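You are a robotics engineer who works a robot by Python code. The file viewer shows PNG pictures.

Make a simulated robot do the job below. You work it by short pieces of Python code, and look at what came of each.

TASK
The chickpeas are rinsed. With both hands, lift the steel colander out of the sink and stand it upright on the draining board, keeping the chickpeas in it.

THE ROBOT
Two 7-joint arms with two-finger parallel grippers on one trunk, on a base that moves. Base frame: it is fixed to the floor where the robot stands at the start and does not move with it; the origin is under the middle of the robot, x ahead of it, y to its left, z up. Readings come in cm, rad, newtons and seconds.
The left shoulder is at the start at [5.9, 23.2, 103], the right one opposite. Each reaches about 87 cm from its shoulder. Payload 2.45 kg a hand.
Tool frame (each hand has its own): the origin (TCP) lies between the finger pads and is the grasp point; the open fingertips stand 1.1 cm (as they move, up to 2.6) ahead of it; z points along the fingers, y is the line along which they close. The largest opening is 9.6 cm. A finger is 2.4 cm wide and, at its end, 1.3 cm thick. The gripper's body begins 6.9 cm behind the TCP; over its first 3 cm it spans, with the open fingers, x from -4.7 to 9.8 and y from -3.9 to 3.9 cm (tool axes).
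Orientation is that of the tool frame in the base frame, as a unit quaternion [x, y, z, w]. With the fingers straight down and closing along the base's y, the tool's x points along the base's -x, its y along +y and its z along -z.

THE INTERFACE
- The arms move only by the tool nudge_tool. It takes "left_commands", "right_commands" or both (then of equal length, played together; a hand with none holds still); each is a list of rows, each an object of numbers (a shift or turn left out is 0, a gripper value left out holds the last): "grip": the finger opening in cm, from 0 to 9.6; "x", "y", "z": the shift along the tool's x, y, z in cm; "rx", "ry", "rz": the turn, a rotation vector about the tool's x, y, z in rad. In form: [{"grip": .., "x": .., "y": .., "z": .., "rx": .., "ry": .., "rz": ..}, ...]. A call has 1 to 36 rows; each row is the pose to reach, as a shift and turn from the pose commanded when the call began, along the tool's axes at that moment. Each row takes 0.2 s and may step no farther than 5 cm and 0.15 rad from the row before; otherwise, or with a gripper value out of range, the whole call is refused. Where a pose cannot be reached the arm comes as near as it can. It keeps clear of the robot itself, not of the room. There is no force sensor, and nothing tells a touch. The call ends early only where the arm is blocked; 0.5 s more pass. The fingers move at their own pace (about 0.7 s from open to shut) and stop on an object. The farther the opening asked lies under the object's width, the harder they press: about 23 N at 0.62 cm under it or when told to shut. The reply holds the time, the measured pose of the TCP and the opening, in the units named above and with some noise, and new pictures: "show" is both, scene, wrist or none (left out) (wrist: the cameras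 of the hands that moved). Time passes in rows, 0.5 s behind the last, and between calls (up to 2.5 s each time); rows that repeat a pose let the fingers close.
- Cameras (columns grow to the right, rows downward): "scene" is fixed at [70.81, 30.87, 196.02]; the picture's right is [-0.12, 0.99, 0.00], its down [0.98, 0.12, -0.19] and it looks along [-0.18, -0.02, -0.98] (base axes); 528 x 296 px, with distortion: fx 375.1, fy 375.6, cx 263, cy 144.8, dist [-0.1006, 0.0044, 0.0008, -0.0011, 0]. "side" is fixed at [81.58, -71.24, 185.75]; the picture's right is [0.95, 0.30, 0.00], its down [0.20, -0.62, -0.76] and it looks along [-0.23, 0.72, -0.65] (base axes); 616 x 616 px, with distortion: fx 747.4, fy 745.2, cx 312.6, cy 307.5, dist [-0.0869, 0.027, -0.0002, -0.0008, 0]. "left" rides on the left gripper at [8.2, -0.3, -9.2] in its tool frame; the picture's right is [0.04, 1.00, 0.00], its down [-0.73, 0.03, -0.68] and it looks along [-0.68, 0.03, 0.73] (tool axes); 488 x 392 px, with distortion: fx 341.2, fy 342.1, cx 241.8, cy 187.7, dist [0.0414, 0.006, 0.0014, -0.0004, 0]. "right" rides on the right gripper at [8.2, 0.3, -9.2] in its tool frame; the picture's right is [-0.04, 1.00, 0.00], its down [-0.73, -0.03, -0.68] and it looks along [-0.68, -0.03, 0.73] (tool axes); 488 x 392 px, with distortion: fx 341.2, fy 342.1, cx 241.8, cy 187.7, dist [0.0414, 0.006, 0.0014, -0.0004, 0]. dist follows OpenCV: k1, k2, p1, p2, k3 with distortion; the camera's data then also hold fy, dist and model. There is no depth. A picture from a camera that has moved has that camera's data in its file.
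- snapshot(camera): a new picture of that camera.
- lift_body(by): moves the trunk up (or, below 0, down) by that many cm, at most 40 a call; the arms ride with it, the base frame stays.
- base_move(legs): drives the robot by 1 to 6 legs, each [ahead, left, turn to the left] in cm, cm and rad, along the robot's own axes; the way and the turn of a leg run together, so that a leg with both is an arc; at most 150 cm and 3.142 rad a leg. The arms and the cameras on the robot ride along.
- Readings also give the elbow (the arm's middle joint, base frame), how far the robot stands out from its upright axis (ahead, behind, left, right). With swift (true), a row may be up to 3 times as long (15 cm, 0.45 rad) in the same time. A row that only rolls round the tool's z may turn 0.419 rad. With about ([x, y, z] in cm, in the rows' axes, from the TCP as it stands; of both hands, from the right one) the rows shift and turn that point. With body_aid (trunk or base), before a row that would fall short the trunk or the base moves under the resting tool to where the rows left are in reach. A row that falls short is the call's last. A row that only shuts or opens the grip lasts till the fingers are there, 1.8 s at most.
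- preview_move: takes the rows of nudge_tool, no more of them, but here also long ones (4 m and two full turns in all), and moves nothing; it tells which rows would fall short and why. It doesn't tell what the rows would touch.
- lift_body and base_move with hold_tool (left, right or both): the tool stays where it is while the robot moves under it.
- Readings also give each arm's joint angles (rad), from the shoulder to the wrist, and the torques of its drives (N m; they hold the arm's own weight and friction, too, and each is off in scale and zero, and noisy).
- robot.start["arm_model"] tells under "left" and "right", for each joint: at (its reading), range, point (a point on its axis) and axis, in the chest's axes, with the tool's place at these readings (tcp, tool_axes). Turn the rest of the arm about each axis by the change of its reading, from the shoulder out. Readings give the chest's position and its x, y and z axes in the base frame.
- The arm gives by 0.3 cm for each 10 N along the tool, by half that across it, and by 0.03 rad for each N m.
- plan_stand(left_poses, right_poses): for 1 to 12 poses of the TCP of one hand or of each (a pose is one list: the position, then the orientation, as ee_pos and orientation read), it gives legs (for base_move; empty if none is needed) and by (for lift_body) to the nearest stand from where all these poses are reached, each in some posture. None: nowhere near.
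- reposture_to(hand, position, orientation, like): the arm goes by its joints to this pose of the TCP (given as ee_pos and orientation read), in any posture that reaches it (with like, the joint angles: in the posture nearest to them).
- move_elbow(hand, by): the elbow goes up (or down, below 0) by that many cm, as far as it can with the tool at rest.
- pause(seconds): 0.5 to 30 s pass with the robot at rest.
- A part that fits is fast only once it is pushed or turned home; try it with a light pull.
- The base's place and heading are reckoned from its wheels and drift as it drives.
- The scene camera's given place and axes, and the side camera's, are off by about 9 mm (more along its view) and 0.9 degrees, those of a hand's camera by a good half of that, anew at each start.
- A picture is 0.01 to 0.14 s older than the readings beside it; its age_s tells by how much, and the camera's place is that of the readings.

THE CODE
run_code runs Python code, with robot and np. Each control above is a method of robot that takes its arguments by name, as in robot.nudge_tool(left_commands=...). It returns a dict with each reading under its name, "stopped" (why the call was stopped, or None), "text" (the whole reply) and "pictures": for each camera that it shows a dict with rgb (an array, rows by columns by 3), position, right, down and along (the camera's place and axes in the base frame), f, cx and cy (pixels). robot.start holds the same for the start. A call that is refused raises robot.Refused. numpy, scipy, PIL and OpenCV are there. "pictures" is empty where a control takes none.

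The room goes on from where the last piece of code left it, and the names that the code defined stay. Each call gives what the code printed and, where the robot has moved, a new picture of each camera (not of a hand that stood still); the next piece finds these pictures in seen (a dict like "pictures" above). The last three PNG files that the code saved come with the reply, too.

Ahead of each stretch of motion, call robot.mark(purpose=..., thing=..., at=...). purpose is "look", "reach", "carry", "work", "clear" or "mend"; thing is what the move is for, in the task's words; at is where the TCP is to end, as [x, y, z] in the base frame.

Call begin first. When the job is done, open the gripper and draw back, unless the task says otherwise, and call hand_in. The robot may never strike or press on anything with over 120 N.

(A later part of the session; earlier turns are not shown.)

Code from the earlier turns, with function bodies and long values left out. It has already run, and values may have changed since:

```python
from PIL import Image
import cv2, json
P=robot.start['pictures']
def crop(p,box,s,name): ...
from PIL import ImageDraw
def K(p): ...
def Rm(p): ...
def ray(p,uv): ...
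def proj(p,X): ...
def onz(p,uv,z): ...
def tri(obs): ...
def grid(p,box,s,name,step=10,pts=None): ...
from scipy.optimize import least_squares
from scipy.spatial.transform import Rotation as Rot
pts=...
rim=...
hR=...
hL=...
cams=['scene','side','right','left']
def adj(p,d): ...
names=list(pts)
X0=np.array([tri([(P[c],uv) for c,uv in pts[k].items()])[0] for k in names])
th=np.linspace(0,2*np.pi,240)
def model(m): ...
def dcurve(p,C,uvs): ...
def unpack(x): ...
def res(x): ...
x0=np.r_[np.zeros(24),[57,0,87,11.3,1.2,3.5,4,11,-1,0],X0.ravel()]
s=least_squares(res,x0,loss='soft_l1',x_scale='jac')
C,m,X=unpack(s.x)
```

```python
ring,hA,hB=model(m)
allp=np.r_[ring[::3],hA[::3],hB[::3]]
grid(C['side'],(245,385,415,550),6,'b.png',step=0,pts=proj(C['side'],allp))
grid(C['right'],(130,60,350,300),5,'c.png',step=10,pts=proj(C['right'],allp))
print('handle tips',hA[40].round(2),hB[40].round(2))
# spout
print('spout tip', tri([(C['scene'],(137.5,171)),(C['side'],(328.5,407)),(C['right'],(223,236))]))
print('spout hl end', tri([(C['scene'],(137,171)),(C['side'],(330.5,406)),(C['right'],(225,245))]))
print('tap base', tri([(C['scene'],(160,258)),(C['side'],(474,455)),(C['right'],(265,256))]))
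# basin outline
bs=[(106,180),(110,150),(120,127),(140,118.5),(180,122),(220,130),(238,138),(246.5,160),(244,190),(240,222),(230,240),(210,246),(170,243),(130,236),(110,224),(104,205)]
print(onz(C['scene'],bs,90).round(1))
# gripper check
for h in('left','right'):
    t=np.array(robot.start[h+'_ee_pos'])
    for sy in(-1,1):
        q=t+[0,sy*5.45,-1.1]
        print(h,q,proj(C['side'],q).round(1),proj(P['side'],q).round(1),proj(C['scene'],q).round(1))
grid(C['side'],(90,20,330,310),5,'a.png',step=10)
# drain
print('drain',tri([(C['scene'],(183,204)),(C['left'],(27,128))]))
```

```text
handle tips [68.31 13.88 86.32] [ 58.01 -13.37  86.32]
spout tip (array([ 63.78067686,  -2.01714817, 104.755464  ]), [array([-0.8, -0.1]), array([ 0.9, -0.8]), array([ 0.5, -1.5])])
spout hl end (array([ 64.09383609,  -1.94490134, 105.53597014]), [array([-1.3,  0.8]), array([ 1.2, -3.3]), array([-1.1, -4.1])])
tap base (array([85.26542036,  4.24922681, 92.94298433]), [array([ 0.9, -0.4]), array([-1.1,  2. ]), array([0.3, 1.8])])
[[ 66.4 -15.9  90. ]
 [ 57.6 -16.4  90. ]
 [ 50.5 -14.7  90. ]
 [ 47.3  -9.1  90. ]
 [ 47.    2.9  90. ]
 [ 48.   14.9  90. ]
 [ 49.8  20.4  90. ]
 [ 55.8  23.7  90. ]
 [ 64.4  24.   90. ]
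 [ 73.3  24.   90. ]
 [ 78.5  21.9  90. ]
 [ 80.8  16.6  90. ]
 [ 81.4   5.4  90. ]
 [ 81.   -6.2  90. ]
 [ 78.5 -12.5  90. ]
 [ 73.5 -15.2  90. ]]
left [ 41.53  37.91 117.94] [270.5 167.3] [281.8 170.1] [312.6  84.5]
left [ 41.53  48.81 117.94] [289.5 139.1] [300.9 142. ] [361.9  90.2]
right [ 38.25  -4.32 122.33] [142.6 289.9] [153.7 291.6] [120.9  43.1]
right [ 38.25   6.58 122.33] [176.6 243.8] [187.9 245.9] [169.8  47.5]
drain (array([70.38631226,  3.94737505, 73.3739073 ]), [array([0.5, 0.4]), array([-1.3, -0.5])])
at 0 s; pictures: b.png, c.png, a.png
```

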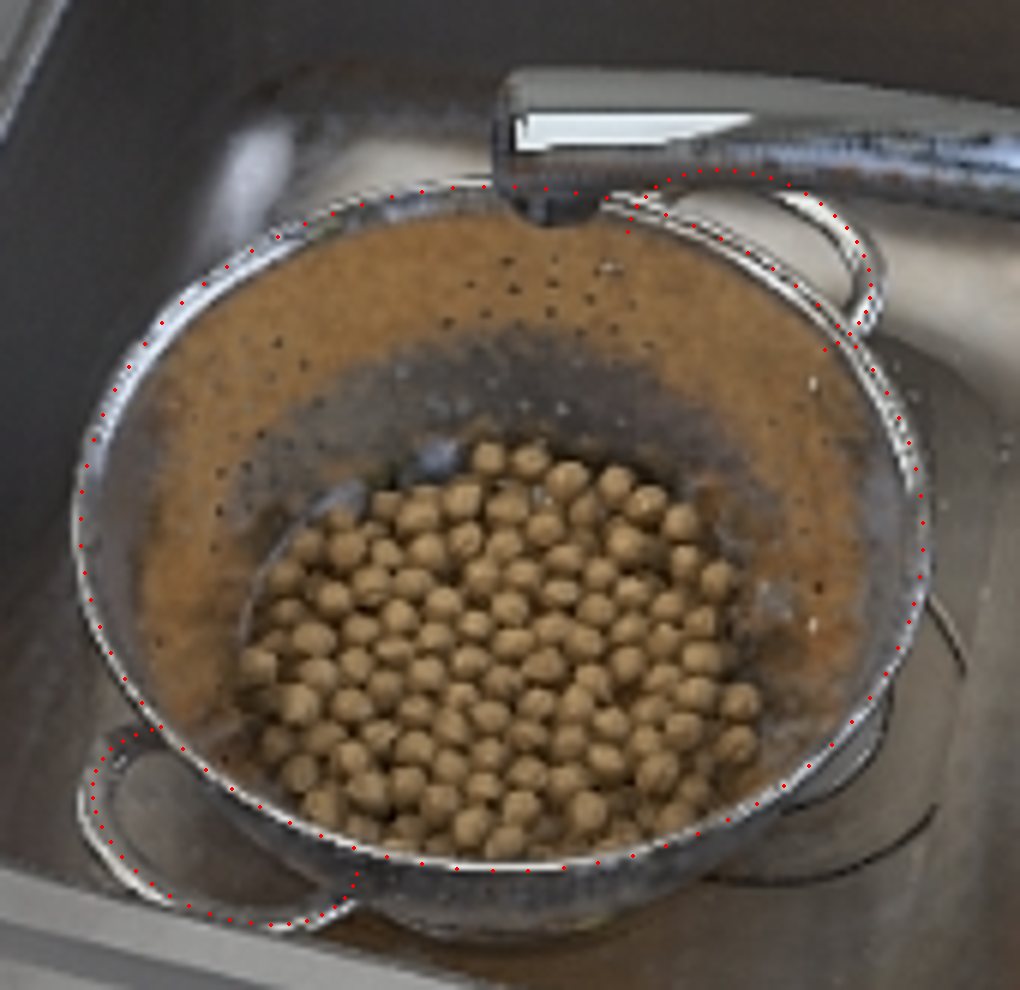

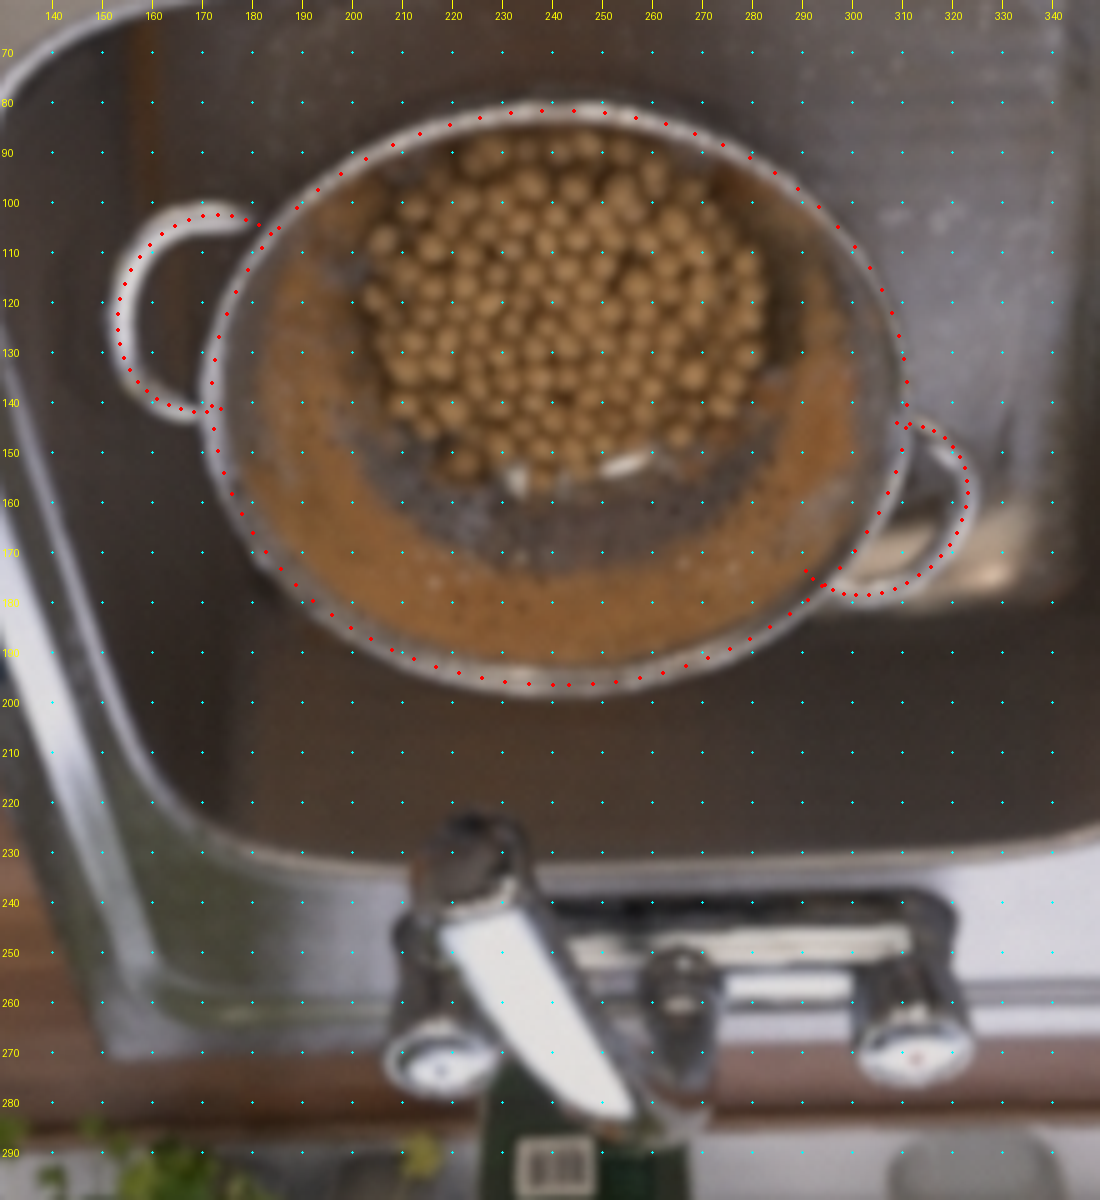

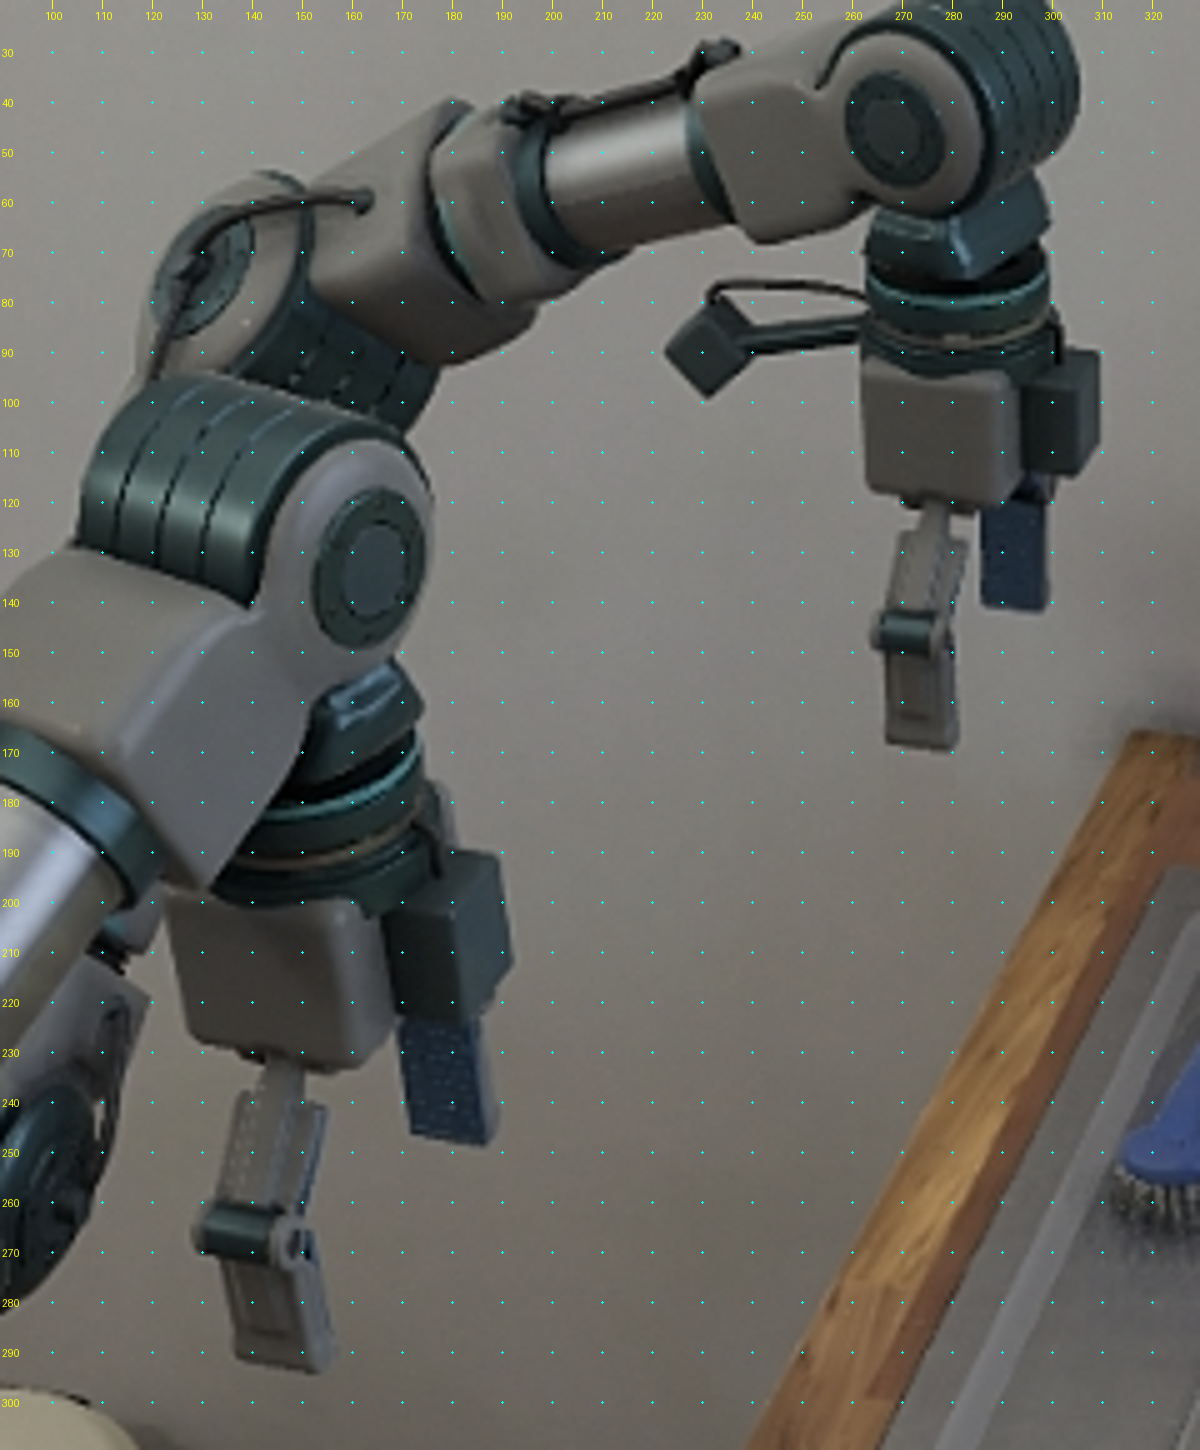

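```python
def TR(r,h): return np.array(r[h+'_ee_pos']),Rot.from_quat(r[h+'_orientation']).as_matrix()
S0=robot.start
def tool2w(r,h,q):
    t,R=TR(r,h); return t+np.array(q)@R.T
for h in('left','right'):
    q=tool2w(S0,h,[[1.1,-4.8,1.1],[-1.1,-4.8,1.1],[1.1,4.8,1.1],[-1.1,4.8,1.1]])
    print(h,proj(P[h],q).round(1),proj(C[h],q).round(1))
grid(P['right'],(0,130,160,392),5,'a.png',step=10)
grid(P['right'],(340,130,488,392),5,'b.png',step=10)
grid(P['scene'],(95,0,395,110),5,'c.png',step=10)
```

```text
left [[111.  130.8]
 [123.1 177.4]
 [376.5 140.1]
 [359.8 184.8]] [[116.  128.9]
 [127.8 175.9]
 [382.9 137.7]
 [365.6 183. ]]
right [[116.2 136.3]
 [131.9 181.2]
 [380.5 126.7]
 [367.5 173.4]] [[111.7 142.4]
 [127.1 186.2]
 [372.  135.6]
 [359.6 180.7]]
at 0 s; pictures: a.png, b.png, c.png
```

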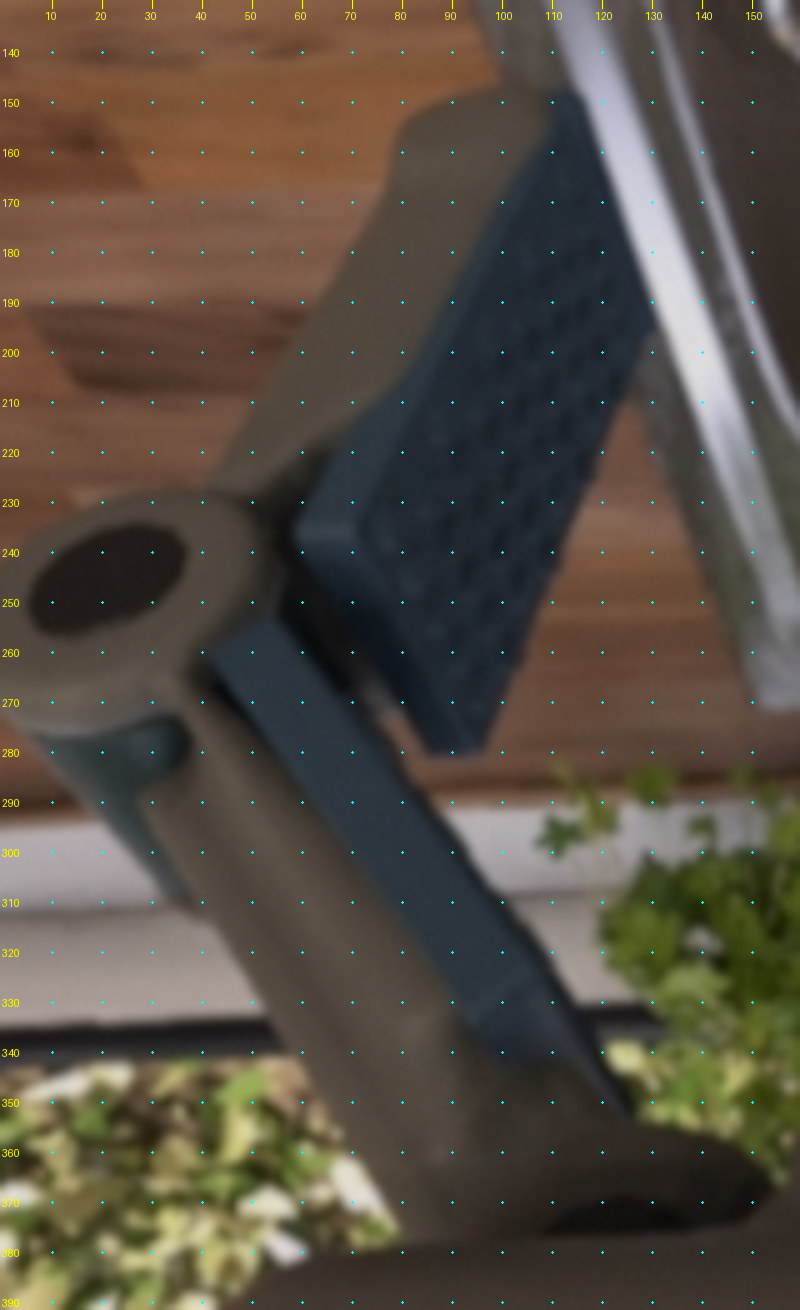

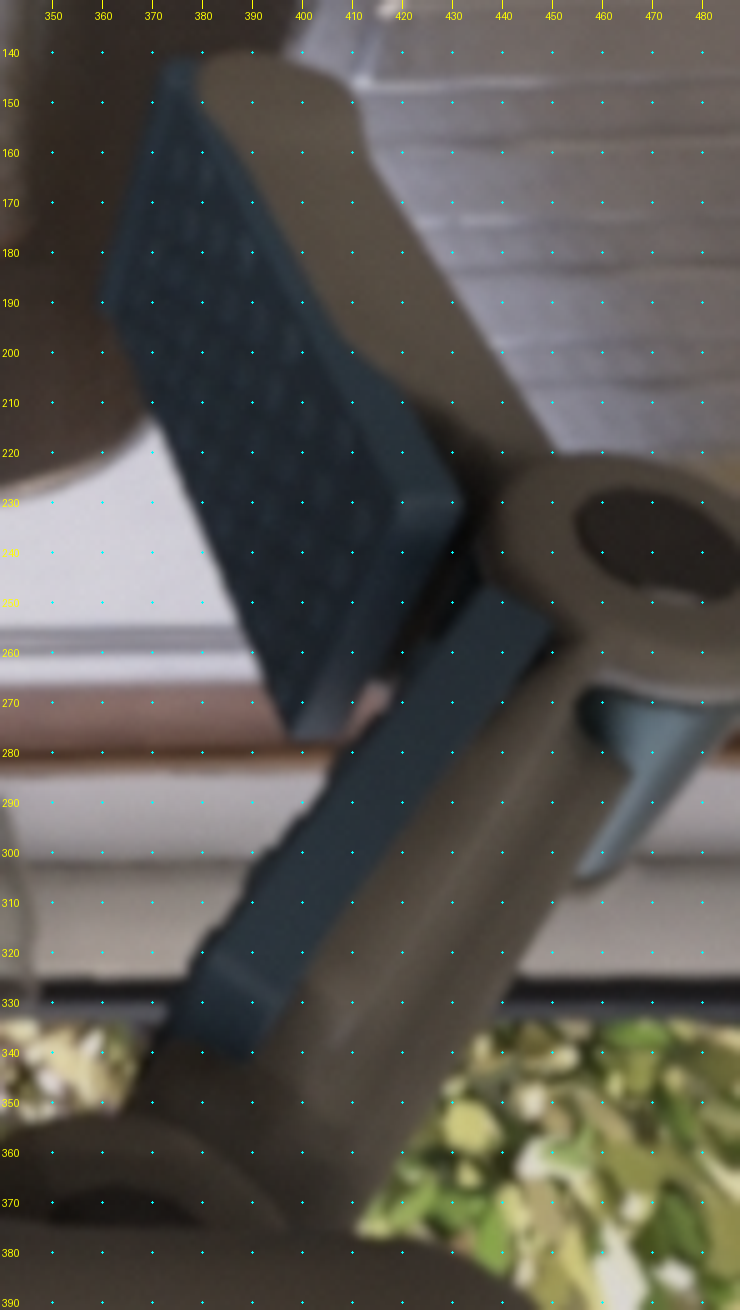

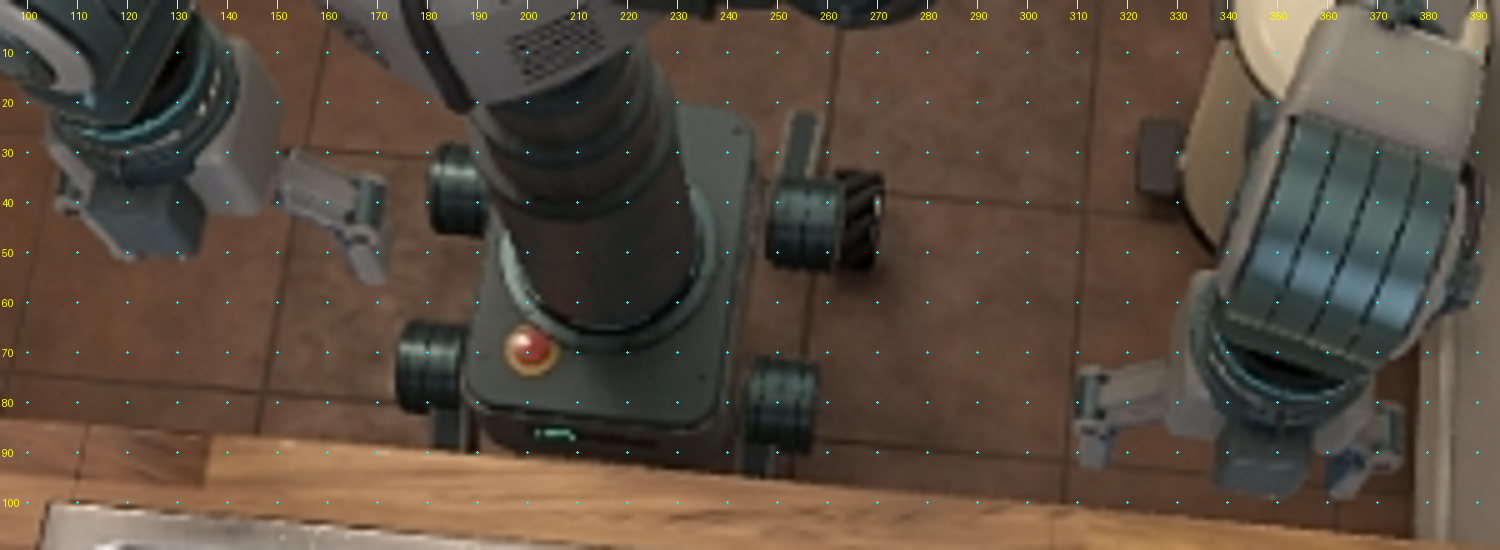

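```python
padobs={'right':[(115,148.5),(130.5,194),(71,236.5),(96,280),(372.5,141.5),(359.5,191),(419,232),(398.5,277)],
'left':[(127,145),(138,192),(83,240),(103,285),(391.5,154),(372.5,200),(444,249),(415,292)]}
known=[('side','left',(0,4.8,1.1),(292.2,141.3)),('side','left',(0,-6.0,1.0),(273.5,169)),('side','right',(0,4.8,1.1),(179.5,247.5)),('side','right',(0,-6.0,1.0),(145,293)),
('scene','left',(-1.2,-5.45,1.0),(313.2,92.5)),('scene','left',(-1.2,5.45,1.0),(363,99)),('scene','right',(-1.2,5.45,1.0),(169.5,56))]
def res2(y):
    x=y[:-3];w,z1,z2=y[-3:]
    r=list(res(x));C,m,X=unpack(x)
    q=[[sx*w,sy*4.8,z] for sy in(-1,1) for z in(z1,z2) for sx in(1,-1)]
    for h in padobs: r+=list(((proj(C[h],tool2w(S0,h,q))-padobs[h])/2.).ravel())
    for c,h,q,uv in known: r+=list((proj(C[c],tool2w(S0,h,q))-uv)/1.0)
    r+=[(z1-1.1)/.15,(w-1.1)/.15]
    return np.array(r)
s2=least_squares(res2,np.r_[s.x,1.1,1.1,-2.5],loss='soft_l1',x_scale='jac')
C,m,X=unpack(s2.x[:-3])
print(s2.cost,len(s2.fun),s2.x[-3:]);print(s2.x[:24].reshape(4,6).round(3));print(m.round(2));print(s2.fun[214:].round(1))
for k,Xk in zip(names,X):print(k,Xk.round(1))
ring,hA,hB=model(m);print('handle tips',hA[40].round(2),hB[40].round(2))
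def ontool(h,uv,x):
    t,R=TR(S0,h);o=R.T@(C[h]['position']-t);d=R.T@ray(C[h],uv);return (o+d*(x-o[0])/d[0]).round(2)
for n,uv,x in[('tipback',(80,154),1.15),('back',(77,168),1.15),('back2',(42,226),1.15),('pin',(21,245),1.45),('pin in',(53,243),1.4),('pin low',(35,227),1.4),('pin2',(135,378),1.45)]:print(n,ontool('right',uv,x))
print('spout tip', tri([(C['scene'],(137.5,171)),(C['side'],(328.5,407)),(C['right'],(223,236))]))
print(onz(C['scene'],bs,89.8).round(1))
print(onz(C['right'],[(125,100),(130,130),(140,163),(150,195),(135,74),(160,60),(240,52),(340,48),(400,62),(410,90),(400,138),(240,234),(300,232)],89.8).round(1))
print(onz(C['side'],[(240,526),(280,538),(320,548),(360,557),(215,480),(240,410),(330,350),(400,363),(453,420),(445,480)],89.8).round(1))
```

```text
49.39412110014809 262 [ 1.12594023  0.75711309 -3.48939303]
[[-0.873 -0.116 -0.228 -0.008 -0.001 -0.003]
 [ 0.257  0.143  0.018 -0.005  0.003 -0.011]
 [-0.436  0.105  0.27  -0.003  0.009  0.012]
 [-0.305 -0.515 -0.017 -0.001  0.004 -0.002]]
[62.54  0.13 87.01 11.33  1.21  2.75  3.77 11.76 -0.99  0.19]
[-0.3 -0.1 -0.4 -0.8  0.6  0.6  0.6  1.2  0.5  0.4  0.7 -1.7 -0.4 -0.4
 -1.3  0.3 -0.7  0.1 -0.8 -0.3  0.8 -0.4  0.6  0.5  0.3 -0.1  0.5 -0.8
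 -0.1 -0.  -1.2  0.7  0.  -0.2 -0.2 -0.2 -0.8 -0.2 -0.3 -0.3  0.1  0.1
 -0.  -0.5 -0.2 -0.9 -2.3  0.2]
A [ 42.3 -21.2  90.6]
B [40.1 74.3 90.6]
C [89.8 75.4 90.7]
red [84.5 12.9 96.3]
blue [84.8 -4.8 96.3]
plug [83.7 41.4 92.5]
sp1 [80.7 46.2 92.9]
cw [34.8 86.2 90.4]
r1a [52.5 25.7 90.2]
r1b [55.4 25.6 90.5]
r2a [57.9 25.8 90.3]
r5b [77.4 26.1 90.4]
r1c [51.4 68.2 90.5]
brush [47.5 48.8 93.3]
handle tips [67.63 13.71 86.55] [ 57.46 -13.46  86.55]
tipback [ 1.15 -5.95  0.41]
back [ 1.15 -5.77 -0.4 ]
back2 [ 1.15 -5.81 -3.05]
pin [ 1.45 -5.83 -3.96]
pin in [ 1.4  -5.06 -3.88]
pin low [ 1.4  -5.79 -3.3 ]
pin2 [ 1.45 -2.07 -7.24]
spout tip (array([ 63.18746168,  -2.10883151, 104.97904163]), [array([-0.8, -0. ]), array([ 1., -1.]), array([ 0.2, -1.7])])
[[ 65.8 -16.2  89.8]
 [ 57.  -16.7  89.8]
 [ 49.8 -15.   89.8]
 [ 46.6  -9.5  89.8]
 [ 46.3   2.6  89.8]
 [ 47.3  14.6  89.8]
 [ 49.1  20.2  89.8]
 [ 55.1  23.4  89.8]
 [ 63.7  23.8  89.8]
 [ 72.6  23.8  89.8]
 [ 77.8  21.7  89.8]
 [ 80.1  16.4  89.8]
 [ 80.8   5.2  89.8]
 [ 80.4  -6.4  89.8]
 [ 77.9 -12.7  89.8]
 [ 72.9 -15.4  89.8]]
[[ 52.3 -15.7  89.8]
 [ 57.1 -16.2  89.8]
 [ 63.3 -16.2  89.8]
 [ 70.3 -16.   89.8]
 [ 48.6 -13.4  89.8]
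 [ 46.8  -9.8  89.8]
 [ 46.1   0.5  89.8]
 [ 46.   12.9  89.8]
 [ 48.   20.8  89.8]
 [ 51.9  23.2  89.8]
 [ 59.6  24.   89.8]
 [ 81.2  -0.7  89.8]
 [ 80.9  11.   89.8]]
[[ 53.5 -15.6  89.8]
 [ 59.8 -15.8  89.8]
 [ 65.8 -15.7  89.8]
 [ 71.7 -15.5  89.8]
 [ 46.8  -9.   89.8]
 [ 45.4   5.6  89.8]
 [ 56.   24.   89.8]
 [ 69.1  24.4  89.8]
 [ 80.4  13.7  89.8]
 [ 81.1   1.2  89.8]]
at 0 s; pictures: none, as the robot has not moved
```

```python
def Rdown(yaw,tilt=0): # yaw about base z ; tilt>0: fingers lean forward (about the closing axis)
    return Rot.from_euler('z',yaw).as_matrix()@Rot.from_euler('y',-tilt).as_matrix()@np.diag([-1.,1,-1])
def pose(p,R): return [float(a) for a in list(p)+list(Rot.from_matrix(R).as_quat())]
RL=Rdown(-0.36);RR=Rdown(-0.62)
gL=np.array([67.6,13.7,87.8]);gR=np.array([56.3,-12.8,87.8])
offs=[(0,0,0),(0,0,8),(-4.5,12,10),(-4.5,14,19),(1.5,43,19),(1.5,43,16.5),(1.5,43,24)]
for o in [offs[:2],offs[:4],offs]:
    print(robot.plan_stand(left_poses=[pose(gL+a,RL) for a in o],right_poses=[pose(gR+a,RR) for a in o]))
print('pedal',onz(C['scene'],[(322,24),(322,38),(331,32)],3).round(1))
print('wheel',onz(C['scene'],[(271,35),(270,53),(180,30),(174,80),(257,90)],8).round(1))
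print('bin',tri([(C['scene'],(326,31)),(C['side'],(78,429))]))
print('counter edge',onz(C['scene'],[(20,77),(140,87),(300,101),(460,116)],90.4).round(1))
```

```text
{'stopped': None, 'text': 'legs: [[7.5, 0.0, 0.0], [0.0, 0.0, -0.262]]\nby: 0.0', 'legs': [[7.5, 0.0, 0.0], [0.0, 0.0, -0.262]], 'by': 0.0, 'pictures': {}}
{'stopped': None, 'text': 'legs: [[7.5, 0.0, 0.0], [0.0, 0.0, -0.262]]\nby: 10.0', 'legs': [[7.5, 0.0, 0.0], [0.0, 0.0, -0.262]], 'by': 10.0, 'pictures': {}}
{'stopped': None, 'text': 'legs: None\nby: None', 'legs': None, 'by': None, 'pictures': {}}
pedal [[-38.7  49.8   3. ]
 [-30.   50.5   3. ]
 [-34.4  55.3   3. ]]
wheel [[-25.9  22.2   8. ]
 [-15.3  22.9   8. ]
 [-23.4 -27.9   8. ]
 [  5.7 -26.1   8. ]
 [  6.3  18.5   8. ]]
bin (array([-34.19767337,  52.40820943,   3.19002341]), [array([-0. ,  0.6]), array([-0.8, -0.4])])
counter edge [[ 37.8 -50.5  90.4]
 [ 37.2 -11.1  90.4]
 [ 36.1  36.8  90.4]
 [ 34.7  84.9  90.4]]
at 0 s; pictures: scene, side
```

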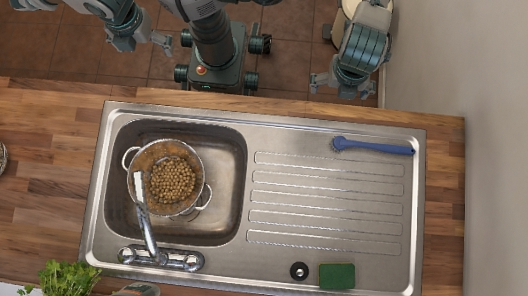

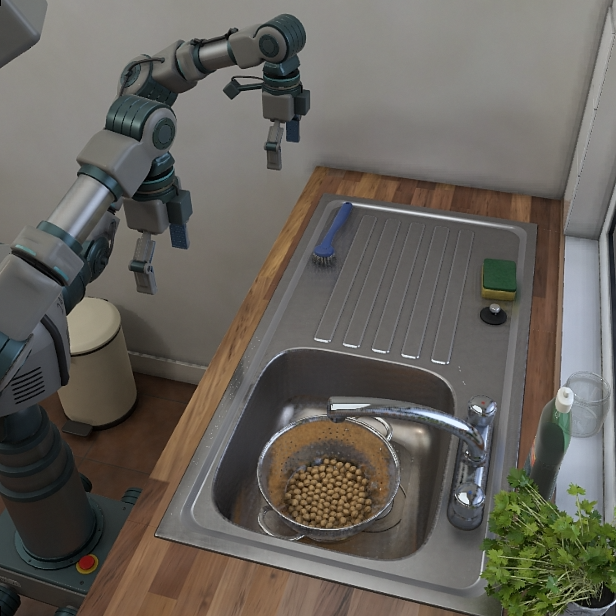

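```python
AM=S0['arm_model']
def fk(h,q,full=False):
    a=AM[h];R=np.eye(3);t=np.zeros(3);ptsj=[];ax=[]
    for i in range(7):
        p=np.array(a['point'][i]);w=np.array(a['axis'][i]);w=w/np.linalg.norm(w)
        ptsj.append(R@p+t);ax.append(R@w)
        Ri=Rot.from_rotvec(w*(q[i]-a['at'][i])).as_matrix()
        t=t+R@(p-Ri@p);R=R@Ri
    T=R@np.array(a['tcp'])+t;Rt=R@np.array(a['tool_axes']).T
    return (T,Rt,np.array(ptsj),np.array(ax)) if full else (T,Rt)
cp=np.array(S0['chest position']);cR=np.array(S0['chest axes']).T
for h in AM:
    T,Rt,pj,ax=fk(h,S0[h+'_joint angles'],True);print(h,(cp+cR@T).round(1),(cp+pj@cR.T).round(1))
    print(np.linalg.norm(pj[3]-pj[1]),np.linalg.norm(pj[5]-pj[3]),np.linalg.norm(T-pj[5]))
    q=np.array(S0[h+'_joint angles'])
    for e in(0.035,.3,.5,.7,.9):
        q[3]=e;_,_,pj,_=fk(h,q,True);print(e,np.linalg.norm(pj[5]-pj[1]).round(1),end=' | ')
    print()
def rows_for(p0,R0,poses,grips=None):
    out=[]
    for i,(p,R) in enumerate(poses):
        d=R0.T@(np.array(p)-p0);rv=Rot.from_matrix(R0.T@R).as_rotvec()
        r=dict(x=float(d[0]),y=float(d[1]),z=float(d[2]),rx=float(rv[0]),ry=float(rv[1]),rz=float(rv[2]))
        if grips is not None: r['grip']=float(grips[i])
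        out.append(r)
    return out
for h,g,R in(('left',gL,RL),('right',gR,RR)):
    p0,R0=TR(S0,h)
    r=robot.preview_move(**{h+'_commands':rows_for(p0,R0,[(g+[0,0,14],R)]+[(g+a,R) for a in offs])})
    print(h,r['text'])
```

```text
left [ 41.1  43.2 119.4] [[  5.9  16.2 102.9]
 [  5.9  23.3 102.9]
 [  7.1  30.9 109.7]
 [ 12.6  47.6 126.4]
 [ 21.6  47.8 132. ]
 [ 41.   43.2 140. ]
 [ 41.   43.2 134.5]]
34.44966190042353 31.833160701017633 20.661030952078764
0.035 66.1 | 0.3 66.2 | 0.5 65.5 | 0.7 64.1 | 0.9 62.1 | 
right [ 37.8   0.8 123.7] [[  5.9 -16.1 102.9]
 [  5.9 -23.2 102.9]
 [ 12.7 -24.8 110.5]
 [ 28.4 -25.4 128.9]
 [ 32.7 -18.  135.2]
 [ 37.8   0.8 144.4]
 [ 37.8   0.8 138.9]]
34.45239178206733 31.822146767600447 20.661030951838203
0.035 66.1 | 0.3 66.2 | 0.5 65.5 | 0.7 64.1 | 0.9 62.1 | 
left left hand would fall short: row 1, 2, 3, 4, 5, 6, 7, 8 (row 1: joint 2 at its end (1 is at the shoulder); short by 15.2 cm and 0.14 rad; no clear posture reaches the last pose from here; it does with the base 14.1 cm ahead and 14.1 to the left; with body_aid the robot looks for a place from which the rows are in reach)
right right hand would fall short: row 6, 7, 8 (row 6: the arm would meet the robot's body; short by 16.8 cm and 0.0 rad; no clear posture reaches the last pose from here; it does with the base 14.1 cm ahead and 14.1 to the left and the trunk moved by 15.0; with body_aid the robot looks for a place from which the rows are in reach)
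at 0 s; pictures: scene, side
```

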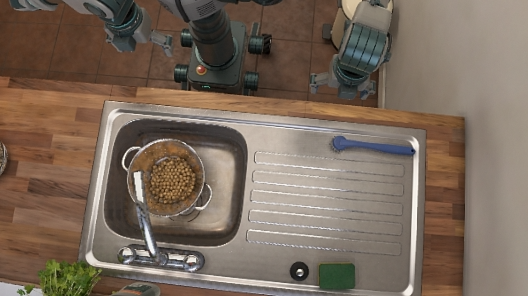

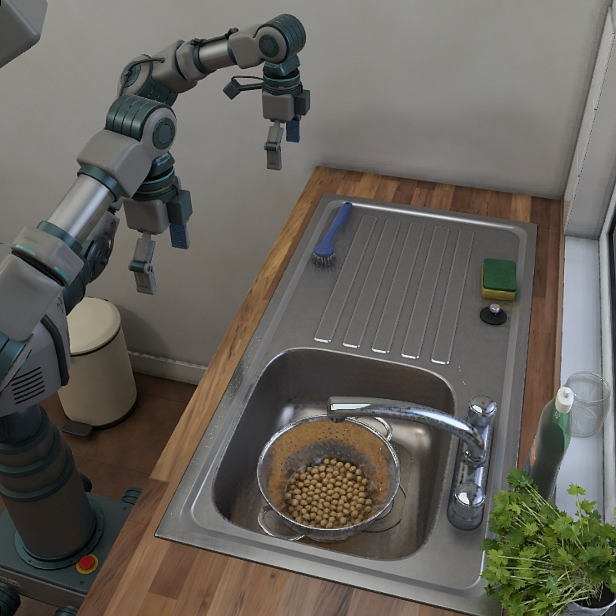

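```python
c0=np.array([62.54,0.13,87.0])
def both(off,dyaw,tl,tr):
    Rz=Rot.from_euler('z',dyaw).as_matrix()
    RL=Rdown(-0.36,tl);RR=Rdown(-0.62,tr)
    wl=np.array([67.63,13.71,86.55]);wr=np.array([56.3,-12.8,86.5])
    pl=wl-RL[:,2]*1.2;pr=wr-RR[:,2]*1.2
    return (c0+off+Rz@(pl-c0),Rz@RL),(c0+off+Rz@(pr-c0),Rz@RR)
for tl,tr in((.25,.15),(.4,.25)):
  for yf in(38,42):
    for dy in(0,.36):
        L=[both(np.array(o),a,tl,tr) for o,a in[((0,0,0),0),((0,0,8),0),((-4.5,12,10),0),((-4.5,14,19),0),((0,yf,19),dy),((0,yf,16.5),dy),((0,yf,23),dy)]]
        print(tl,tr,yf,dy,robot.plan_stand(left_poses=[pose(*l[0]) for l in L],right_poses=[pose(*l[1]) for l in L])['text'].replace('\n',' '))
  L=[both(np.array(o),a,tl,tr) for o,a in[((0,0,0),0),((0,0,8),0),((-4.5,12,10),0),((-4.5,14,19),0),((0,16,19),0),((0,16,23),0)]]
  print('short',robot.plan_stand(left_poses=[pose(*l[0]) for l in L],right_poses=[pose(*l[1]) for l in L])['text'].replace('\n',' '))
```

```text
0.25 0.15 38 0 legs: [[7.5, 22.5, 0.0]] by: 10.0
0.25 0.15 38 0.36 legs: [[7.5, 22.5, 0.0]] by: 10.0
0.25 0.15 42 0 legs: [[7.5, 22.5, 0.0]] by: 10.0
0.25 0.15 42 0.36 legs: [[7.5, 22.5, 0.0]] by: 10.0
short legs: [[7.5, 0.0, 0.0]] by: 10.0
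0.4 0.25 38 0 legs: [[7.5, 22.5, 0.0]] by: 0.0
0.4 0.25 38 0.36 legs: [[7.5, 22.5, 0.0]] by: 10.0
0.4 0.25 42 0 legs: [[7.5, 22.5, 0.0]] by: 10.0
0.4 0.25 42 0.36 legs: [[7.5, 22.5, 0.0]] by: 10.0
short legs: [[7.5, 7.5, 0.0]] by: 0.0
at 0 s; pictures: scene, side
```

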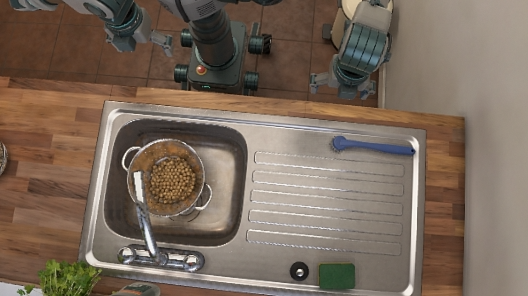

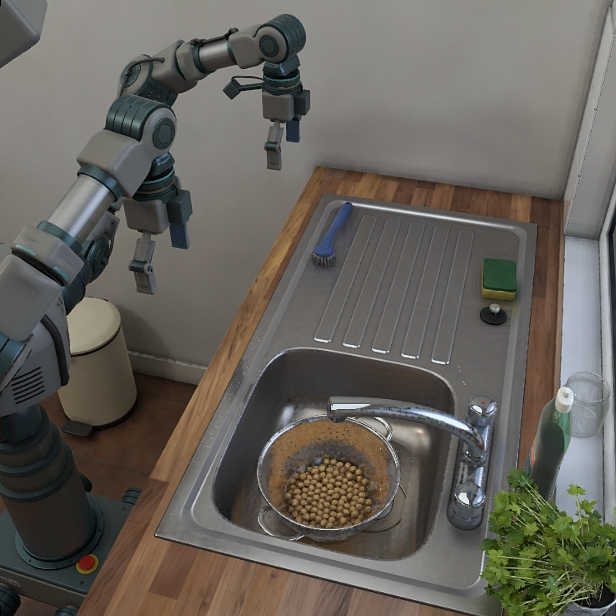

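```python
def test(bx,by,tl,tr,yf,dy,xf=0):
    L=[both(np.array(o),a,tl,tr) for o,a in[((0,0,0),0),((0,0,8),0),((-4.5,12,10),0),((-4.5,14,19),0),((xf,yf,19),dy),((xf,yf,16.5),dy),((xf,yf,23),dy)]]
    sh=np.array([bx,by,0])
    return robot.plan_stand(left_poses=[pose(l[0][0]-sh,l[0][1]) for l in L],right_poses=[pose(l[1][0]-sh,l[1][1]) for l in L])['text'].replace('\n',' ')
for bx,by in((7,14),(7,17),(7,20),(5,17)):
    for tl,tr,dy in((.3,.2,0),(.3,.2,.36)):
        print(bx,by,tl,tr,dy,test(bx,by,tl,tr,40,dy))
```

```text
7 14 0.3 0.2 0 legs: [[7.5, 7.5, 0.0]] by: 10.0
7 14 0.3 0.2 0.36 legs: [[7.5, 7.5, 0.0]] by: 10.0
7 17 0.3 0.2 0 legs: [[7.5, 0.0, 0.0]] by: 10.0
7 17 0.3 0.2 0.36 legs: [[7.5, 0.0, 0.0]] by: 10.0
7 20 0.3 0.2 0 legs: [[7.5, 0.0, 0.0]] by: 0.0
7 20 0.3 0.2 0.36 legs: [[7.5, 0.0, 0.0]] by: 10.0
5 17 0.3 0.2 0 legs: [[7.5, 0.0, 0.0]] by: 10.0
5 17 0.3 0.2 0.36 legs: [[7.5, 7.5, 0.0]] by: 0.0
at 0 s; pictures: scene, side
```

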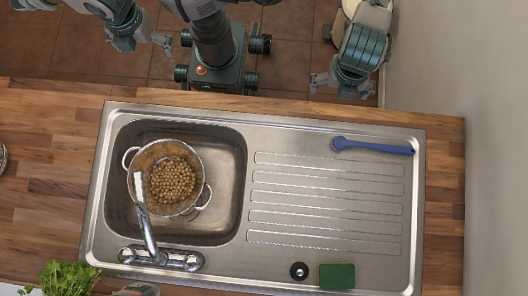

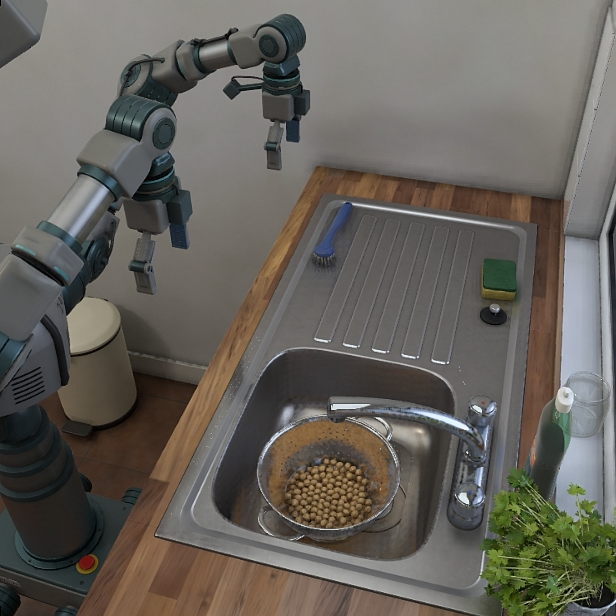

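```python
def ik(h,p,R,q0,cp,cR,elb=None,w=0.02):
    rg=np.array(AM[h]['range'])
    def f(q):
        T,Rt,pj,_=fk(h,q,True)
        r=list((cp+cR@T-p))+list(30*Rot.from_matrix((cR@Rt)@R.T).as_rotvec())
        if elb is not None: r+=[0.2*((cp+cR@pj[3])[2]-elb)]
        else: r+=list(w*(q-q0))
        return r
    s=least_squares(f,np.clip(q0,rg[:,0]+1e-3,rg[:,1]-1e-3),bounds=(rg[:,0],rg[:,1]))
    T,Rt,pj,_=fk(h,s.x,True)
    return s.x,np.linalg.norm(s.fun[:6]),cp+cR@pj[3]
path=[(0,0,12),(0,0,0),(0,0,8),(-4.5,12,10),(-4.5,14,19),(0,14,19),(0,14,16.5),(-3,14,25)]
for o in path:
    l,r=both(np.array(o),0,.3,.2)
    print(o,'L',robot.plan_stand(left_poses=[pose(*l)])['text'].replace('\n',' '),'| R',robot.plan_stand(right_poses=[pose(*r)])['text'].replace('\n',' '))
for bx in(0,6):
  for h,i,q in(('left',0,np.array([1.9,.5,1.2,1.2,.5,-1.5,0])),('right',1,np.array(S0['right_joint angles']))):
    for o in path:
        p,R=both(np.array(o),0,.3,.2)[i]
        q,e,el=ik(h,p,R,q,cp+[bx,0,0],cR,elb=116+.4*o[2]);print(bx,h,o,q.round(2),round(e,2),el.round(0))
p0,R0=TR(S0,'right')
print(robot.preview_move(right_commands=rows_for(p0,R0,[both(np.array(o),0,.3,.2)[1] for o in path]))['text'])
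```

```text
(0, 0, 12) L legs: [[7.5, 0.0, 0.0]] by: 0.0 | R legs: [] by: 0.0
(0, 0, 0) L legs: [[7.5, 0.0, 0.0]] by: 0.0 | R legs: [] by: 0.0
(0, 0, 8) L legs: [[7.5, 0.0, 0.0]] by: 0.0 | R legs: [] by: 0.0
(-4.5, 12, 10) L legs: [] by: 0.0 | R legs: [] by: 0.0
(-4.5, 14, 19) L legs: [[7.5, 0.0, 0.0]] by: 0.0 | R legs: [[7.5, 0.0, 0.0]] by: 0.0
(0, 14, 19) L legs: [[7.5, 0.0, 0.0]] by: 10.0 | R legs: [[7.5, 0.0, 0.0]] by: 0.0
(0, 14, 16.5) L legs: [[7.5, 0.0, 0.0]] by: 0.0 | R legs: [[7.5, 0.0, 0.0]] by: 0.0
(-3, 14, 25) L legs: [[7.5, 0.0, 0.0]] by: 10.0 | R legs: [[7.5, 7.5, 0.0]] by: 0.0
0 left (0, 0, 12) [ 2.38  0.32 -2.23  1.16  2.2  -1.17  0.26] 0.0 [ 34.  32. 121.]
0 left (0, 0, 0) [ 2.23  0.36 -2.27  1.3   2.05 -0.96  0.37] 0.0 [ 36.  33. 116.]
0 left (0, 0, 8) [ 2.33  0.35 -2.23  1.23  2.14 -1.11  0.3 ] 0.0 [ 35.  33. 119.]
0 left (-4.5, 12, 10) [ 2.47  0.66 -2.28  1.45  2.08 -1.14  0.21] 0.0 [ 29.  42. 120.]
0 left (-4.5, 14, 19) [ 2.6   0.6  -2.34  1.27  2.24 -1.3   0.06] 0.0 [ 27.  41. 124.]
0 left (0, 14, 19) [ 2.54  0.43 -2.48  1.    2.44 -1.29 -0.11] 0.0 [ 30.  36. 124.]
0 left (0, 14, 16.5) [ 2.51  0.47 -2.44  1.07  2.37 -1.25 -0.07] 0.0 [ 31.  37. 123.]
0 left (-3, 14, 25) [ 2.64  0.44 -2.46  1.01  2.45 -1.4  -0.1 ] 0.0 [ 28.  36. 126.]
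0 right (0, 0, 12) [ 2.38  0.43 -1.97  1.55 -1.21  1.5  -1.53] 0.0 [ 33. -35. 121.]
0 right (0, 0, 0) [ 2.23  0.45 -2.06  1.67 -1.37  1.3  -1.41] 0.0 [ 35. -36. 116.]
0 right (0, 0, 8) [ 2.33  0.45 -1.99  1.6  -1.26  1.43 -1.48] 0.0 [ 34. -36. 119.]
0 right (-4.5, 12, 10) [ 2.31  0.21 -1.84  1.55 -1.22  1.52 -1.26] 0.0 [ 36. -27. 120.]
0 right (-4.5, 14, 19) [ 2.43  0.12 -1.79  1.34 -1.1   1.66 -1.37] 0.0 [ 33. -24. 124.]
0 right (0, 14, 19) [ 2.44  0.03 -1.93  1.12 -1.03  1.62 -1.55] 0.0 [ 33. -21. 124.]
0 right (0, 14, 16.5) [ 2.4   0.05 -1.92  1.19 -1.07  1.58 -1.5 ] 0.0 [ 34. -22. 123.]
0 right (-3, 14, 25) [ 2.52  0.03 -1.86  1.09 -0.99  1.73 -1.54] 0.0 [ 31. -21. 126.]
6 left (0, 0, 12) [ 2.41  0.49 -2.09  1.48  2.01 -1.21  0.48] 0.0 [ 38.  37. 121.]
6 left (0, 0, 0) [ 2.25  0.51 -2.16  1.6   1.83 -1.    0.61] 0.0 [ 40.  38. 116.]
6 left (0, 0, 8) [ 2.36  0.51 -2.1   1.54  1.95 -1.14  0.53] 0.0 [ 39.  38. 119.]
6 left (-4.5, 12, 10) [ 2.57  0.8  -2.27  1.72  1.98 -1.16  0.36] 0.0 [ 31.  46. 120.]
6 left (-4.5, 14, 19) [ 2.72  0.74 -2.31  1.55  2.15 -1.31  0.21] 0.0 [ 29.  45. 124.]
6 left (0, 14, 19) [ 2.63  0.64 -2.32  1.35  2.21 -1.3   0.1 ] 0.0 [ 32.  42. 124.]
6 left (0, 14, 16.5) [ 2.6   0.67 -2.31  1.4   2.17 -1.26  0.14] 0.0 [ 32.  43. 123.]
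6 left (-3, 14, 25) [ 2.75  0.63 -2.32  1.34  2.27 -1.41  0.1 ] 0.0 [ 30.  42. 126.]
6 right (0, 0, 12) [ 2.41  0.53 -1.89  1.79 -1.23  1.53 -1.36] 0.0 [ 37. -38. 121.]
6 right (0, 0, 0) [ 2.24  0.53 -2.01  1.91 -1.43  1.34 -1.23] 0.0 [ 40. -38. 116.]
6 right (0, 0, 8) [ 2.35  0.54 -1.92  1.85 -1.29  1.47 -1.32] 0.0 [ 38. -38. 119.]
6 right (-4.5, 12, 10) [ 2.3   0.26 -1.74  1.77 -1.24  1.55 -1.08] 0.0 [ 41. -29. 120.]
6 right (-4.5, 14, 19) [ 2.42  0.19 -1.66  1.56 -1.11  1.7  -1.18] 0.0 [ 39. -27. 124.]
6 right (0, 14, 19) [ 2.42  0.14 -1.75  1.4  -1.11  1.67 -1.32] 0.0 [ 39. -25. 124.]
6 right (0, 14, 16.5) [ 2.39  0.15 -1.76  1.45 -1.14  1.63 -1.29] 0.0 [ 40. -25. 123.]
6 right (-3, 14, 25) [ 2.51  0.13 -1.68  1.35 -1.04  1.78 -1.32] 0.0 [ 37. -25. 126.]
every row is in reach
at 0 s; pictures: scene, side
```

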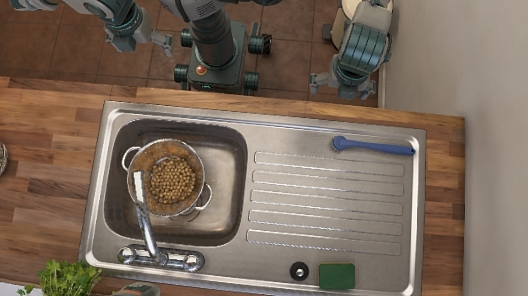

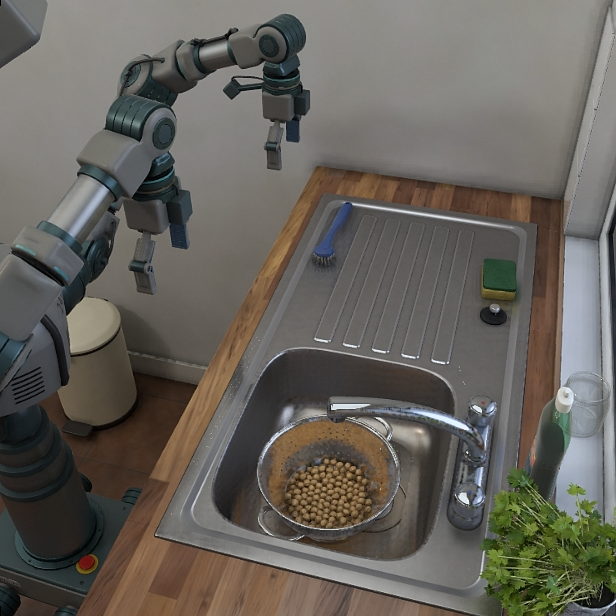

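```python
M=np.diag([1.,-1,1])
full=[(0,0,12),(0,0,0),(0,0,4),(-4.5,12,10),(-4.5,14,19),(0,28,19),(0,41,19),(0,41,16.5),(-2,41,23)]
for bx,by in((6,12),(6,15),(6,18),(6,21)):
    sh=np.array([bx,by,0.])
    ps=[both(np.array(o),0,.3,.2) for o in full]
    print(bx,by,'R:',robot.preview_move(right_commands=rows_for(p0,R0,[(r[0]-sh,r[1]) for l,r in ps]))['text'][:230])
    print('   Lmirror:',robot.preview_move(right_commands=rows_for(p0,R0,[(M@(l[0]-sh),M@l[1]@M) for l,r in ps]))['text'][:230])
    for h,i,q in(('left',0,np.array([2.3,.3,-2.2,1.2,2.2,-1.2,0.2])),('right',1,np.array(S0['right_joint angles']))):
      for j in(0,1,6,8):
        p,R=ps[j][i]
        q,e,el=ik(h,p,R,q,cp+sh,cR,elb=114+.45*full[j][2]);print('    ',h,full[j],q.round(2),round(e,2),el.round(0))
```

```text
6 12 R: every row is in reach
   Lmirror: right hand would fall short: row 7, 8, 9 (row 7: joint 7 at its end (1 is at the shoulder); short by 9.2 cm and 0.0 rad; another posture of the arm reaches the last pose; with body_aid the robot looks for a place from which the ro
     left (0, 0, 12) [ 2.3   0.24 -1.92  1.33  1.94 -1.28  0.65] 0.0 [ 42.  41. 119.]
     left (0, 0, 0) [ 2.13  0.27 -1.98  1.45  1.76 -1.1   0.77] 0.0 [ 44.  42. 114.]
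     left (0, 41, 19) [ 2.68  0.73 -2.56  1.13  2.33 -1.35 -0.29] 0.0 [ 30.  57. 123.]
     left (-2, 41, 23) [ 2.76  0.73 -2.57  1.12  2.34 -1.43 -0.28] 0.01 [ 28.  57. 124.]
     right (0, 0, 12) [ 2.51  0.81 -2.04  1.87 -1.27  1.54 -1.58] 0.0 [ 32. -34. 119.]
     right (0, 0, 0) [ 2.29  0.85 -2.08  1.99 -1.5   1.37 -1.46] 0.0 [ 34. -35. 114.]
     right (0, 41, 19) [ 2.49 -0.38 -1.98  0.79 -0.82  1.65 -1.48] 0.0 [ 36.   4. 123.]
     right (-2, 41, 23) [ 2.58 -0.4  -1.99  0.75 -0.74  1.71 -1.5 ] 0.0 [ 34.   5. 124.]
6 15 R: every row is in reach
   Lmirror: right hand would fall short: row 7, 8, 9 (row 7: joint 7 at its end (1 is at the shoulder); short by 6.1 cm and 0.0 rad; another posture of the arm reaches the last pose; with body_aid the robot looks for a place from which the ro
     left (0, 0, 12) [ 2.29  0.17 -1.91  1.26  1.96 -1.28  0.66] 0.0 [ 42.  41. 119.]
     left (0, 0, 0) [ 2.13  0.19 -1.98  1.39  1.78 -1.1   0.79] 0.0 [ 44.  42. 114.]
     left (0, 41, 19) [ 2.68  0.74 -2.49  1.19  2.28 -1.34 -0.19] 0.0 [ 30.  60. 123.]
     left (-2, 41, 23) [ 2.77  0.72 -2.53  1.19  2.32 -1.41 -0.2 ] 0.0 [ 28.  60. 124.]
     right (0, 0, 12) [ 2.57  0.86 -2.11  1.86 -1.27  1.52 -1.66] 0.0 [ 30. -32. 119.]
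     right (0, 0, 0) [ 2.33  0.91 -2.14  1.99 -1.5   1.36 -1.53] 0.0 [ 32. -34. 114.]
     right (0, 41, 19) [ 2.43 -0.24 -1.81  0.96 -1.02  1.68 -1.39] 0.0 [ 38.   3. 123.]
     right (-2, 41, 23) [ 2.5  -0.25 -1.77  0.93 -0.97  1.75 -1.39] 0.0 [ 36.   3. 124.]
6 18 R: every row is in reach
   Lmirror: right hand would fall short: row 7, 8, 9 (row 7: joint 7 at its end (1 is at the shoulder); short by 3.0 cm and 0.0 rad; another posture of the arm reaches the last pose; with body_aid the robot looks for a place from which the ro
     left (0, 0, 12) [ 2.29  0.08 -1.92  1.19  1.99 -1.28  0.67] 0.0 [ 42.  41. 119.]
     left (0, 0, 0) [ 2.13  0.1  -1.99  1.32  1.81 -1.1   0.8 ] 0.0 [ 45.  42. 114.]
     left (0, 41, 19) [ 2.66  0.73 -2.42  1.25  2.24 -1.34 -0.11] 0.0 [ 30.  63. 123.]
     left (-2, 41, 23) [ 2.75  0.71 -2.45  1.24  2.28 -1.41 -0.11] 0.0 [ 29.  62. 124.]
     right (0, 0, 12) [ 2.63  0.9  -2.2   1.85 -1.26  1.51 -1.73] 0.0 [ 28. -31. 119.]
     right (0, 0, 0) [ 2.39  0.97 -2.21  1.98 -1.5   1.34 -1.61] 0.0 [ 30. -32. 114.]
     right (0, 41, 19) [ 2.4  -0.13 -1.74  1.1  -1.09  1.7  -1.34] 0.0 [ 39.   2. 123.]
     right (-2, 41, 23) [ 2.46 -0.13 -1.7   1.07 -1.05  1.77 -1.34] 0.0 [ 38.   2. 124.]
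6 21 R: every row is in reach
   Lmirror: every row is in reach
     left (0, 0, 12) [ 2.3  -0.01 -1.95  1.1   2.04 -1.27  0.66] 0.0 [ 42.  41. 119.]
     left (0, 0, 0) [ 2.13  0.01 -2.01  1.24  1.85 -1.1   0.79] 0.0 [ 44.  42. 114.]
     left (0, 41, 19) [ 2.64  0.71 -2.36  1.29  2.2  -1.34 -0.02] 0.0 [ 31.  65. 123.]
     left (-2, 41, 23) [ 2.73  0.7  -2.38  1.29  2.25 -1.4  -0.03] 0.0 [ 29.  65. 124.]
     right (0, 0, 12) [ 2.69  0.94 -2.29  1.84 -1.26  1.49 -1.81] 0.0 [ 27. -29. 119.]
     right (0, 0, 0) [ 2.45  1.02 -2.28  1.96 -1.49  1.32 -1.69] 0.0 [ 29. -30. 114.]
     right (0, 41, 19) [ 2.39 -0.03 -1.71  1.22 -1.13  1.71 -1.31] 0.0 [ 40.   2. 123.]
     right (-2, 41, 23) [ 2.45 -0.04 -1.66  1.19 -1.08  1.77 -1.31] 0.0 [ 39.   2. 124.]
at 0 s; pictures: scene, side
```

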